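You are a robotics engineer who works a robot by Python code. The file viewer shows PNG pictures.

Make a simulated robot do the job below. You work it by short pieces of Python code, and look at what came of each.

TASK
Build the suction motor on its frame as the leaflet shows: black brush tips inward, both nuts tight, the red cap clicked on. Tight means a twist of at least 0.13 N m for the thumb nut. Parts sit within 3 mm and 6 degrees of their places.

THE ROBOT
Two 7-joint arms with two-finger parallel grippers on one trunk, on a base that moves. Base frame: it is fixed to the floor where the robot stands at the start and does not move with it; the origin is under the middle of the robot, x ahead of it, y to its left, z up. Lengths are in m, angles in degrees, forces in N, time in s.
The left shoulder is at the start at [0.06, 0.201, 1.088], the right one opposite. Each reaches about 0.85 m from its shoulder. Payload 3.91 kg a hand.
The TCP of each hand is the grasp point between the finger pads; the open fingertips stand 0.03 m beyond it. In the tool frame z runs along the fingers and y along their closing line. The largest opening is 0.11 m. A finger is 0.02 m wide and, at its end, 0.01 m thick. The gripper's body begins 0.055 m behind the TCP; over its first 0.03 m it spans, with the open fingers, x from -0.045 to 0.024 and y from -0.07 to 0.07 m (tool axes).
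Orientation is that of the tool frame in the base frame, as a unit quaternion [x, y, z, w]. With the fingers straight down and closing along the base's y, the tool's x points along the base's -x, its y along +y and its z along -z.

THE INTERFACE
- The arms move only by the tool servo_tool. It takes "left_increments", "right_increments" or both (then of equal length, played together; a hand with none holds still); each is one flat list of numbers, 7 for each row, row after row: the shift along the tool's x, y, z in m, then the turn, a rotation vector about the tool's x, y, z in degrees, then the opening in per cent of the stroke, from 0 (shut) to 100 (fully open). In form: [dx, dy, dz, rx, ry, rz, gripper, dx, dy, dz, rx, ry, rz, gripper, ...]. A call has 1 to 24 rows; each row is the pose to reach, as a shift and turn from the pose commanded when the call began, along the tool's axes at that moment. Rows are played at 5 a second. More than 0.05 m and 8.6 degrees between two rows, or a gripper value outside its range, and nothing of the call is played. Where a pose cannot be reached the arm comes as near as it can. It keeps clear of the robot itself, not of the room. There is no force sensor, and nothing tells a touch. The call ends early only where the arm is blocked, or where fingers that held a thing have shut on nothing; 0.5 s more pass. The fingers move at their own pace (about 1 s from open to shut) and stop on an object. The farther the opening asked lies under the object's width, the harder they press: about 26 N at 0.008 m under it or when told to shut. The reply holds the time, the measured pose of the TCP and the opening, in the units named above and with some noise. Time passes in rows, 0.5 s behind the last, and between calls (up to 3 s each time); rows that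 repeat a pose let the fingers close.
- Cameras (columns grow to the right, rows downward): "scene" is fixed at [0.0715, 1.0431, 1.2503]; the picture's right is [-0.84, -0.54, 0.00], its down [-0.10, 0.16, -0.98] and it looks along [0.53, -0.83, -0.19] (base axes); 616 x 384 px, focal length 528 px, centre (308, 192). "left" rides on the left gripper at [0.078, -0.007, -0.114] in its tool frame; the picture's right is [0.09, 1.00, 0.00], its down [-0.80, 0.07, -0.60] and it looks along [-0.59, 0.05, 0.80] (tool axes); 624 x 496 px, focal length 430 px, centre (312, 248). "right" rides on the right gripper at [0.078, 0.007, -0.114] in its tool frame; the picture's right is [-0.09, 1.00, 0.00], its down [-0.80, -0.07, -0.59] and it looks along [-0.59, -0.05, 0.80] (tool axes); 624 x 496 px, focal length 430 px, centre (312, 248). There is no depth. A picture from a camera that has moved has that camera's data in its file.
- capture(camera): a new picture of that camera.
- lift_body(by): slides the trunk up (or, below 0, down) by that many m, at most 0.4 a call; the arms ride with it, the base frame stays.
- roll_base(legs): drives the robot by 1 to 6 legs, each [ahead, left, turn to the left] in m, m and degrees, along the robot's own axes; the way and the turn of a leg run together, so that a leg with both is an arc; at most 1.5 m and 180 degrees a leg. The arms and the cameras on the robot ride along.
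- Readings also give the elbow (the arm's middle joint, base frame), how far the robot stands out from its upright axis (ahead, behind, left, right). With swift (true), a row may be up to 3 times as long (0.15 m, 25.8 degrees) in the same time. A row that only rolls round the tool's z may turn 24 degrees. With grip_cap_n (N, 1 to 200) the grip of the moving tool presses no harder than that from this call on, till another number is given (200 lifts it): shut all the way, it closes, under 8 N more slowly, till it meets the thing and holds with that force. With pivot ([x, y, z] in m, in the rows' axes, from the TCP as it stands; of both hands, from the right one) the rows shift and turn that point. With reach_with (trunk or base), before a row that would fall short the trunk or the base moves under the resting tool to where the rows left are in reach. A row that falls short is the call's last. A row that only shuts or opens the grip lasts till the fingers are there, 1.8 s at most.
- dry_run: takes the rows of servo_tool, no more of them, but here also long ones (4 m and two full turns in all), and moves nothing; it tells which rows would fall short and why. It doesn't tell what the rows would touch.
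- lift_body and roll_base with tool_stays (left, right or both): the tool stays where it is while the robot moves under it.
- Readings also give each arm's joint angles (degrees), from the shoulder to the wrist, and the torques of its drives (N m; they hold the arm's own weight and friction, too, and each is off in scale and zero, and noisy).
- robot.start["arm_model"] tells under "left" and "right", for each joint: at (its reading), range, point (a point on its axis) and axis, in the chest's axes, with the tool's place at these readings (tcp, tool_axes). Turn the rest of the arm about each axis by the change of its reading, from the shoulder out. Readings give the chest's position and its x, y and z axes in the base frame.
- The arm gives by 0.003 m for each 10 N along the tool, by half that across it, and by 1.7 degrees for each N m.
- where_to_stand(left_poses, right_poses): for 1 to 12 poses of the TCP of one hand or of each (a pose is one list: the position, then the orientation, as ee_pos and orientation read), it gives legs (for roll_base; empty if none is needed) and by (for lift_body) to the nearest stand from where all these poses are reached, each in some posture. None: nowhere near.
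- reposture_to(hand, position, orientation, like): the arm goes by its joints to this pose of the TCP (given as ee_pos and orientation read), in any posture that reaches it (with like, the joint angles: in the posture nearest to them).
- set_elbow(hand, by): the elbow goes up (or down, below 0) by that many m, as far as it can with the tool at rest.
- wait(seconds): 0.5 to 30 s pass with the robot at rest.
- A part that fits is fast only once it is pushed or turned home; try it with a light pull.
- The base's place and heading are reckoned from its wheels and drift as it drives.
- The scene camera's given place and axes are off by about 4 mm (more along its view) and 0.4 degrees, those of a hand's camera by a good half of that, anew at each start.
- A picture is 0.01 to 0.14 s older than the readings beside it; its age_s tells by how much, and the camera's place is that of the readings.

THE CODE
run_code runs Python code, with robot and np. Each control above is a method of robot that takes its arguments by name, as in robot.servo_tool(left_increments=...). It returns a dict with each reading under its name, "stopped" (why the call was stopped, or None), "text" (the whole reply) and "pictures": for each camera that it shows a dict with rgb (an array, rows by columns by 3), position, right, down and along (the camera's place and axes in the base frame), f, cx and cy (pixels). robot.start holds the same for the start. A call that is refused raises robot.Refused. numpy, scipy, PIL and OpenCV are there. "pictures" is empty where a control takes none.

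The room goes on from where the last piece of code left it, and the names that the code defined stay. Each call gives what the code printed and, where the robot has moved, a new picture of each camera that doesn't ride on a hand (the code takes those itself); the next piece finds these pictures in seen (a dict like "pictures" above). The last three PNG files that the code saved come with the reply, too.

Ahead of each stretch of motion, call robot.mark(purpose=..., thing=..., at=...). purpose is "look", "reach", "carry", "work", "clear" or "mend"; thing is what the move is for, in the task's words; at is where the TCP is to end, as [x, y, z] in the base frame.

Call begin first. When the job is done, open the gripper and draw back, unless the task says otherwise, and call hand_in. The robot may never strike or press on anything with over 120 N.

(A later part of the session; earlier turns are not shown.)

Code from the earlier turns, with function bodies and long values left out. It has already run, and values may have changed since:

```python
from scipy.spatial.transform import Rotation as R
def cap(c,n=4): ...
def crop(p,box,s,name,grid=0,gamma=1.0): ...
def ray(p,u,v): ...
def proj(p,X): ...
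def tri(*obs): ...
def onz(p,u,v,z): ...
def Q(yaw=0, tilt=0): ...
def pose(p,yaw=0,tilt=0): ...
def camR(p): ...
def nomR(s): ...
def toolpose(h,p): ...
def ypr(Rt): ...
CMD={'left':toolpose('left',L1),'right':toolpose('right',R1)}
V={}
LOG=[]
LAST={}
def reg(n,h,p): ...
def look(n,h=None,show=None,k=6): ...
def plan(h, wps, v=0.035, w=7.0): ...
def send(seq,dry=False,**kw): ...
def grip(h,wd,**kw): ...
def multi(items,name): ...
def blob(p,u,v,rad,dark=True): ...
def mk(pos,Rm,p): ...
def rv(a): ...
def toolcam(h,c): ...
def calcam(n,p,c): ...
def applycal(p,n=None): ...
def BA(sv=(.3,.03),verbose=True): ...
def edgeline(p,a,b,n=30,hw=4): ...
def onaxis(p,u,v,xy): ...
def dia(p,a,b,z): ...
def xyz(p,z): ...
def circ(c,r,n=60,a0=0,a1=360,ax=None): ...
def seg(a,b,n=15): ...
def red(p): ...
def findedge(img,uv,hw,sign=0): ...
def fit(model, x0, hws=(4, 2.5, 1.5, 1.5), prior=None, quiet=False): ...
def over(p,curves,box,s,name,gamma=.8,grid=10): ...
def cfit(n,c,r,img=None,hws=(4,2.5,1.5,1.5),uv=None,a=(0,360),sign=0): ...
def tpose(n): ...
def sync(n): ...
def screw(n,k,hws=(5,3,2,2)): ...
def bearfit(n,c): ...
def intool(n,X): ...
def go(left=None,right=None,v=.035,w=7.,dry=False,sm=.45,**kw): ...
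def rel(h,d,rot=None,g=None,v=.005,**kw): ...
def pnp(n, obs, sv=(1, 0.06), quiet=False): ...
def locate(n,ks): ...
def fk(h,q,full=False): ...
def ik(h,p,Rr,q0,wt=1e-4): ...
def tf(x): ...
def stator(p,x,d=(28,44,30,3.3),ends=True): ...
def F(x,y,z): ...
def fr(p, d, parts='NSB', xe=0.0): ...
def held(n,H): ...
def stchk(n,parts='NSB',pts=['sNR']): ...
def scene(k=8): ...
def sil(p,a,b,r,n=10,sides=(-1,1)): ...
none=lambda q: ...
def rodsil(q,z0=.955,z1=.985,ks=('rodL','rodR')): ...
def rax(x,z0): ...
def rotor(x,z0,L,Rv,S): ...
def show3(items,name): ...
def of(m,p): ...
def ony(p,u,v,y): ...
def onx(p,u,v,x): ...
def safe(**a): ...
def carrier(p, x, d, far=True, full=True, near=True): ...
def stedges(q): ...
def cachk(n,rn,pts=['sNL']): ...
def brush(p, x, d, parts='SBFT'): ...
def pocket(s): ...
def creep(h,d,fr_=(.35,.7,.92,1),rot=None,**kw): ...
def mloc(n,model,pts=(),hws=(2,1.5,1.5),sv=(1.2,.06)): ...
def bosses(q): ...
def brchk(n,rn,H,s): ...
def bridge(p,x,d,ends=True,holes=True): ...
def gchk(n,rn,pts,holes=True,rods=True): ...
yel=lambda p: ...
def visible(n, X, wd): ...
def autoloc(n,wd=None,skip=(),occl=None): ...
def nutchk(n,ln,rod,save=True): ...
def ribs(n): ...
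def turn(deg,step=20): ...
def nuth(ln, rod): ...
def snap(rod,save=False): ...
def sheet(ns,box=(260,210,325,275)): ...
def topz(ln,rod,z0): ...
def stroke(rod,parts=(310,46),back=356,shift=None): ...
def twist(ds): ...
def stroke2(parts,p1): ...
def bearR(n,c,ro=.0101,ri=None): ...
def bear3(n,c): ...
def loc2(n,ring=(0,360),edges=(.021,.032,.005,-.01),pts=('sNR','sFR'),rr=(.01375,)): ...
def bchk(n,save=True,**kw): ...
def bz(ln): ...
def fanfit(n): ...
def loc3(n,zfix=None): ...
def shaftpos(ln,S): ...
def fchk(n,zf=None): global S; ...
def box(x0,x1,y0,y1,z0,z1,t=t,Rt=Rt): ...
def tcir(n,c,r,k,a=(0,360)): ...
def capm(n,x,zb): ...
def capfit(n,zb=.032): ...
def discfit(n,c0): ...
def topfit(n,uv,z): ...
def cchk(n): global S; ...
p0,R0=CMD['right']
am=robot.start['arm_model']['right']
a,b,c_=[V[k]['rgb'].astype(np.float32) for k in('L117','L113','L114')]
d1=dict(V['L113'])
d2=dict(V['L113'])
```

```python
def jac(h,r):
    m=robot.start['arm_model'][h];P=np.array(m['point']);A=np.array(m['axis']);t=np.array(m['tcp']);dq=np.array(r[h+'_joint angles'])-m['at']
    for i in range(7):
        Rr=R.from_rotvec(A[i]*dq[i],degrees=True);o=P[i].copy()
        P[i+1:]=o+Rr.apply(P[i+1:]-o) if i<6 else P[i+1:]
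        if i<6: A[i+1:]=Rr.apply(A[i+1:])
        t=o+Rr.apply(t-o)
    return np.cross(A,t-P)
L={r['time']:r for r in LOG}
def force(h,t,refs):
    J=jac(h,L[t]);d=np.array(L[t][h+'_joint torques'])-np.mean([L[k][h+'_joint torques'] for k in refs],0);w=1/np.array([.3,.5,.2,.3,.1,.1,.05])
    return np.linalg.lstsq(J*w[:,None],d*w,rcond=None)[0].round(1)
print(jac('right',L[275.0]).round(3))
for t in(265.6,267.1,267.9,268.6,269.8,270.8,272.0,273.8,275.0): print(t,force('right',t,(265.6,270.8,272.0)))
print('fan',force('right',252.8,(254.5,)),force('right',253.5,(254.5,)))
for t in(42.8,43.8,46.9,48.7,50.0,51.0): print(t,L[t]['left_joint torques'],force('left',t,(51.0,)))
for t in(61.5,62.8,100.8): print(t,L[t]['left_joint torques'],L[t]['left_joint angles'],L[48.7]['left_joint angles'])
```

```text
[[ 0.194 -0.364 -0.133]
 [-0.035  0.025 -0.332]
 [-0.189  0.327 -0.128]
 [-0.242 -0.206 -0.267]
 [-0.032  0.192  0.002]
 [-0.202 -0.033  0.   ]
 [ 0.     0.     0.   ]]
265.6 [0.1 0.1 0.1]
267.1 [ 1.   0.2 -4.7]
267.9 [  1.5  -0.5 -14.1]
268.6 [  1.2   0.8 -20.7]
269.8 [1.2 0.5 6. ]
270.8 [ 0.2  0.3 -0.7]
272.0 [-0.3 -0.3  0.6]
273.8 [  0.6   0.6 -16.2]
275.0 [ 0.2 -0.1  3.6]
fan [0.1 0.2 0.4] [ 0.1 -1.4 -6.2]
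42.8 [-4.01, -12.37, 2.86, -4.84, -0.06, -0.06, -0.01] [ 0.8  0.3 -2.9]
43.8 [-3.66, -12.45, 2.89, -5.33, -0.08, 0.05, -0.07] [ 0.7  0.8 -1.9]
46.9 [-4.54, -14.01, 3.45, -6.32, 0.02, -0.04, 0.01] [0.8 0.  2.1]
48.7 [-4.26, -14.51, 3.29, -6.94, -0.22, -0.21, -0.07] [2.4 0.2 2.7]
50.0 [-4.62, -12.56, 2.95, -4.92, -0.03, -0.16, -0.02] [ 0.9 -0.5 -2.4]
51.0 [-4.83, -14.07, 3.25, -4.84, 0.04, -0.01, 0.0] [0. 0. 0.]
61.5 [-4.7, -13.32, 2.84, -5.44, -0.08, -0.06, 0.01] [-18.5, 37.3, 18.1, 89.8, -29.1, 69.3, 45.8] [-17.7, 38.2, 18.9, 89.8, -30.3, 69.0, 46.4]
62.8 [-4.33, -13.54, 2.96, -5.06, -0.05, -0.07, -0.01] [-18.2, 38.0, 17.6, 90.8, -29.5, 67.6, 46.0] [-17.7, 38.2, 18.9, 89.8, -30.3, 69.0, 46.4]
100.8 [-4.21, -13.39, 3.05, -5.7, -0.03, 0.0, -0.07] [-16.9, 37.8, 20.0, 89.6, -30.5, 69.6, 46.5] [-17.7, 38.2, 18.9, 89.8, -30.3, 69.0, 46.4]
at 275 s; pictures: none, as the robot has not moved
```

```python
for k,off in(('L110',1.06),('L111',0),('L112',None),('L113',1.0),('L116',.06),('L117',.32)):
    a=V[k]['rgb'].astype(float);pr=a[288:302,292:301].mean(1)
    y=pr@[.299,.587,.114]
    print(k,off,y.round(0),'R',pr[:,0].round(0))
multi([(V[k],(285,150,345,185),6,5,.7) for k in('R110','R111','R116','R117')],'a.png')
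```

```text
L110 1.06 [125. 123. 125. 125. 132. 135.  87.  46.  57.  55.  51.  51.  51.  51.] R [127. 126. 127. 128. 134. 137.  91.  56.  79.  87.  89.  91.  91.  91.]
L111 0 [128. 128. 129. 130. 132. 134. 125.  83.  56.  54.  54.  53.  53.  53.] R [130. 130. 131. 132. 134. 137. 132. 102.  88.  94.  97.  96.  95.  95.]
L112 None [122. 122. 122. 123. 126. 126.  95.  58.  50.  51.  51.  51.  50.  50.] R [124. 124. 125. 125. 129. 129. 105.  80.  83.  90.  91.  91.  90.  90.]
L113 1.0 [122. 121. 122. 123. 132. 138.  78.  46.  57.  56.  53.  53.  52.  52.] R [125. 124. 124. 125. 134. 141.  86.  64.  88.  94.  94.  93.  93.  92.]
L116 0.06 [126. 126. 126. 127. 131. 132.  91.  58.  53.  54.  54.  54.  53.  53.] R [128. 128. 129. 129. 133. 137. 104.  83.  89.  94.  95.  95.  94.  94.]
L117 0.32 [123. 123. 124. 125. 131. 133.  89.  49.  51.  53.  52.  51.  51.  51.] R [126. 125. 127. 128. 133. 137.  99.  72.  86.  93.  92.  91.  91.  91.]
at 275 s; pictures: a.png
```

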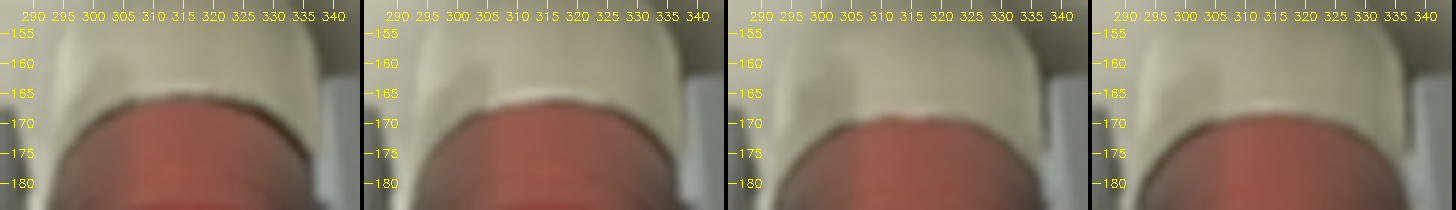

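```python
robot.mark(purpose='clear',thing='red cap',at=[.54,.13,1.19])
p0,R0=CMD['right'];g=.032/.11*100
r=send({'right':[(p0+[0,0,-.003],R0,0),(p0+[0,0,-.003],R0,g)]})
assert not r['stopped'] and LAST['right_width']>.027
safe(right=[((.573,.1688,1.10),None,.04,.02),((.54,.13,1.19),None,.07)])
look('R118');look('L118');S=scene(10)
crop(V['R118'],(0,0,624,340),2,'a.png',50)
multi([(V['L118'],(200,90,400,320),4,20,.7),(S,(285,180,400,300),7,10,.8)],'b.png')
crop(V['L118'],(0,0,624,340),2,'c.png',50)
```

```text
t 275.7 right [0.5735, 0.1677, 1.0614] w 0.0319 q [-69.1, 52.8, -59.7, 85.4, 26.0, 71.3, 99.3] tau [-3.32, -11.41, -2.31, -5.64, 0.01, 0.0, 0.02]
every row is in reach
t 277.9 right [0.5392, 0.1307, 1.1904] w 0.069 q [-76.9, 40.4, -68.3, 79.0, 17.7, 88.8, 102.0] tau [-2.71, -7.81, -1.56, -6.39, 0.08, -0.03, 0.01]
R118 tool [0.5423 0.1305 1.1907] [-90.27   0.16  -0.04] cmd [0.54 0.13 1.19] [-90.   0.  -0.] rd (array([0.5392, 0.1307, 1.1904]), array([ 0.709,  0.705,  0.   , -0.001]), 0.069)
L118 tool [0.6247 0.3657 1.0742] [-103.08    7.73  -29.15] cmd [0.625 0.365 1.075] [-103.06    7.44  -29.15] rd (array([0.6241, 0.3646, 1.0741]), array([ 0.767,  0.586, -0.208,  0.155]), 0.1022)
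at 278 s; pictures: scene, a.png, b.png, c.png
```

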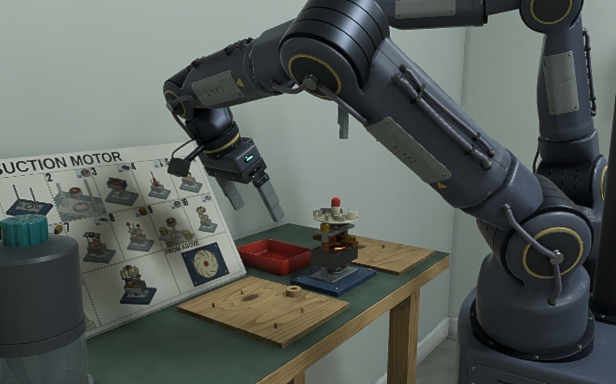

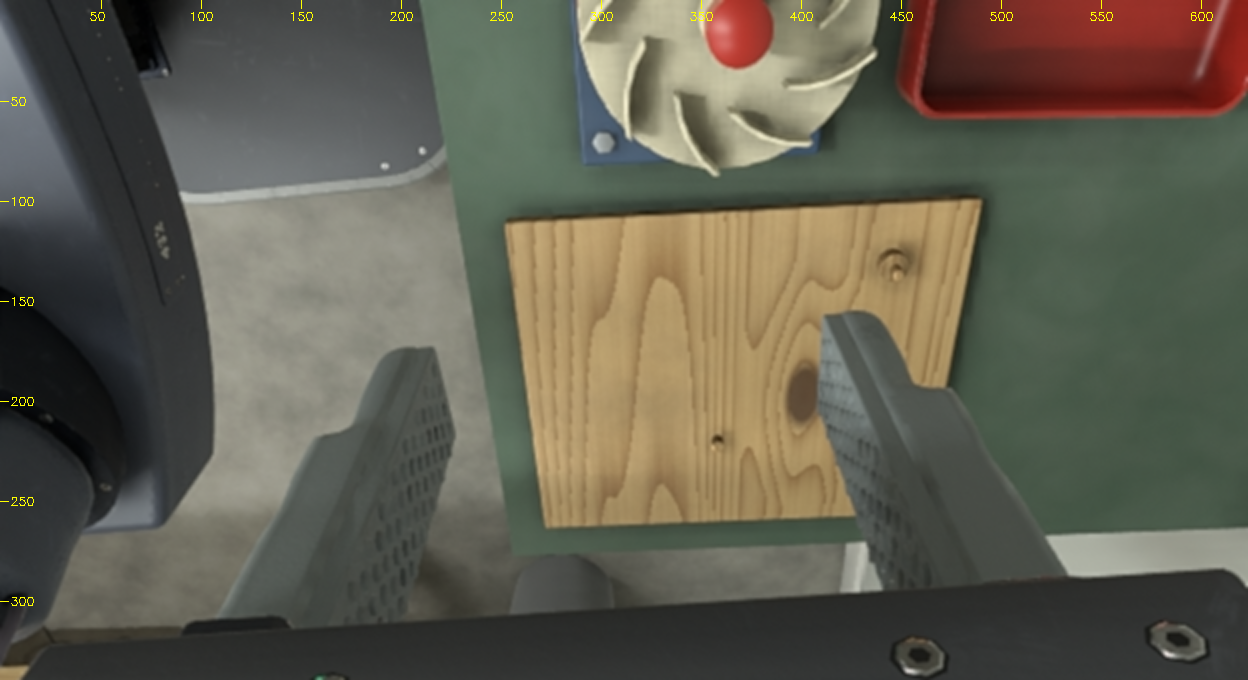

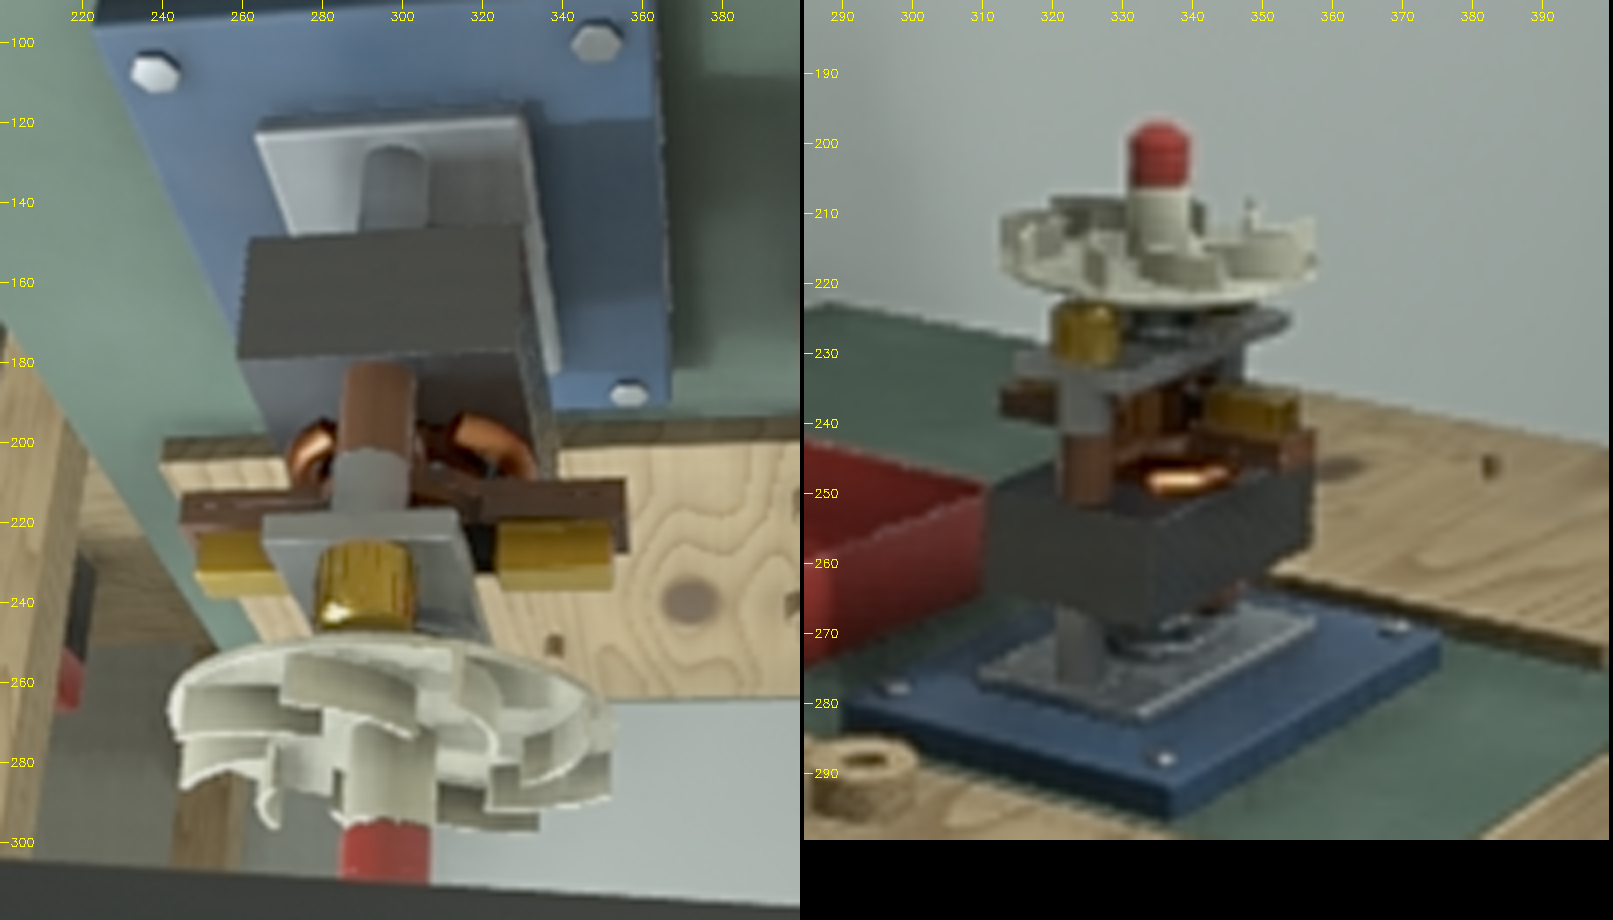

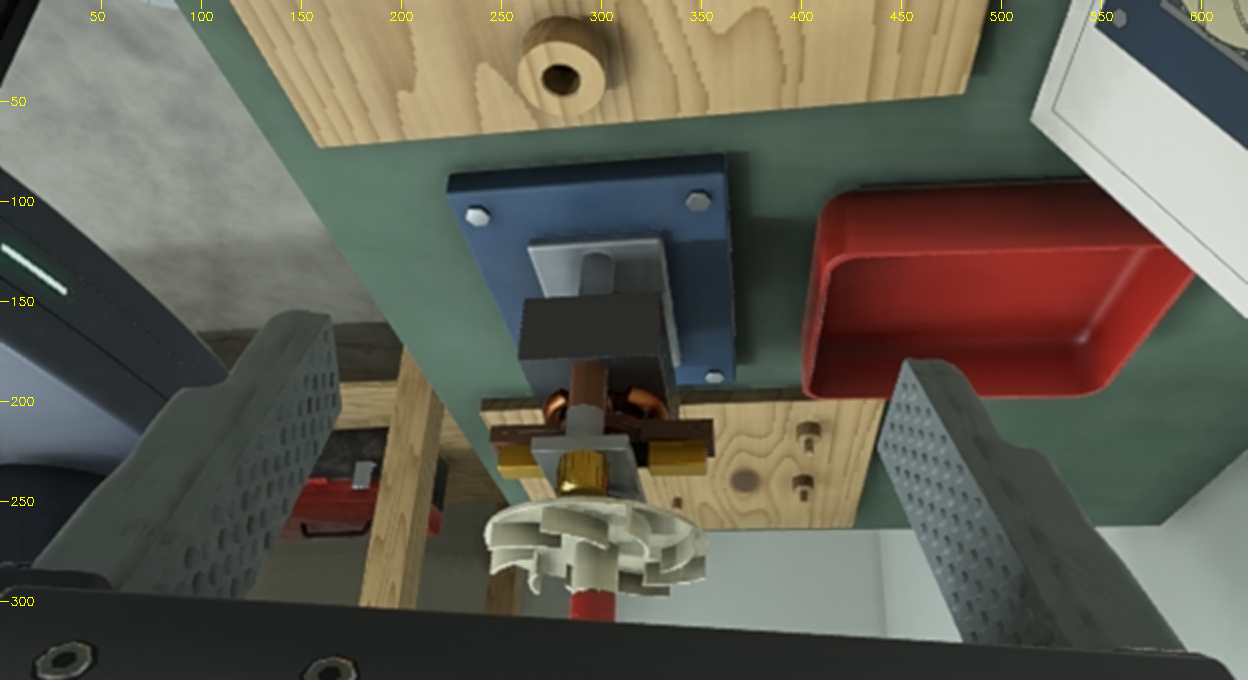

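Request:
hand_in()

```text
Handed in.
```

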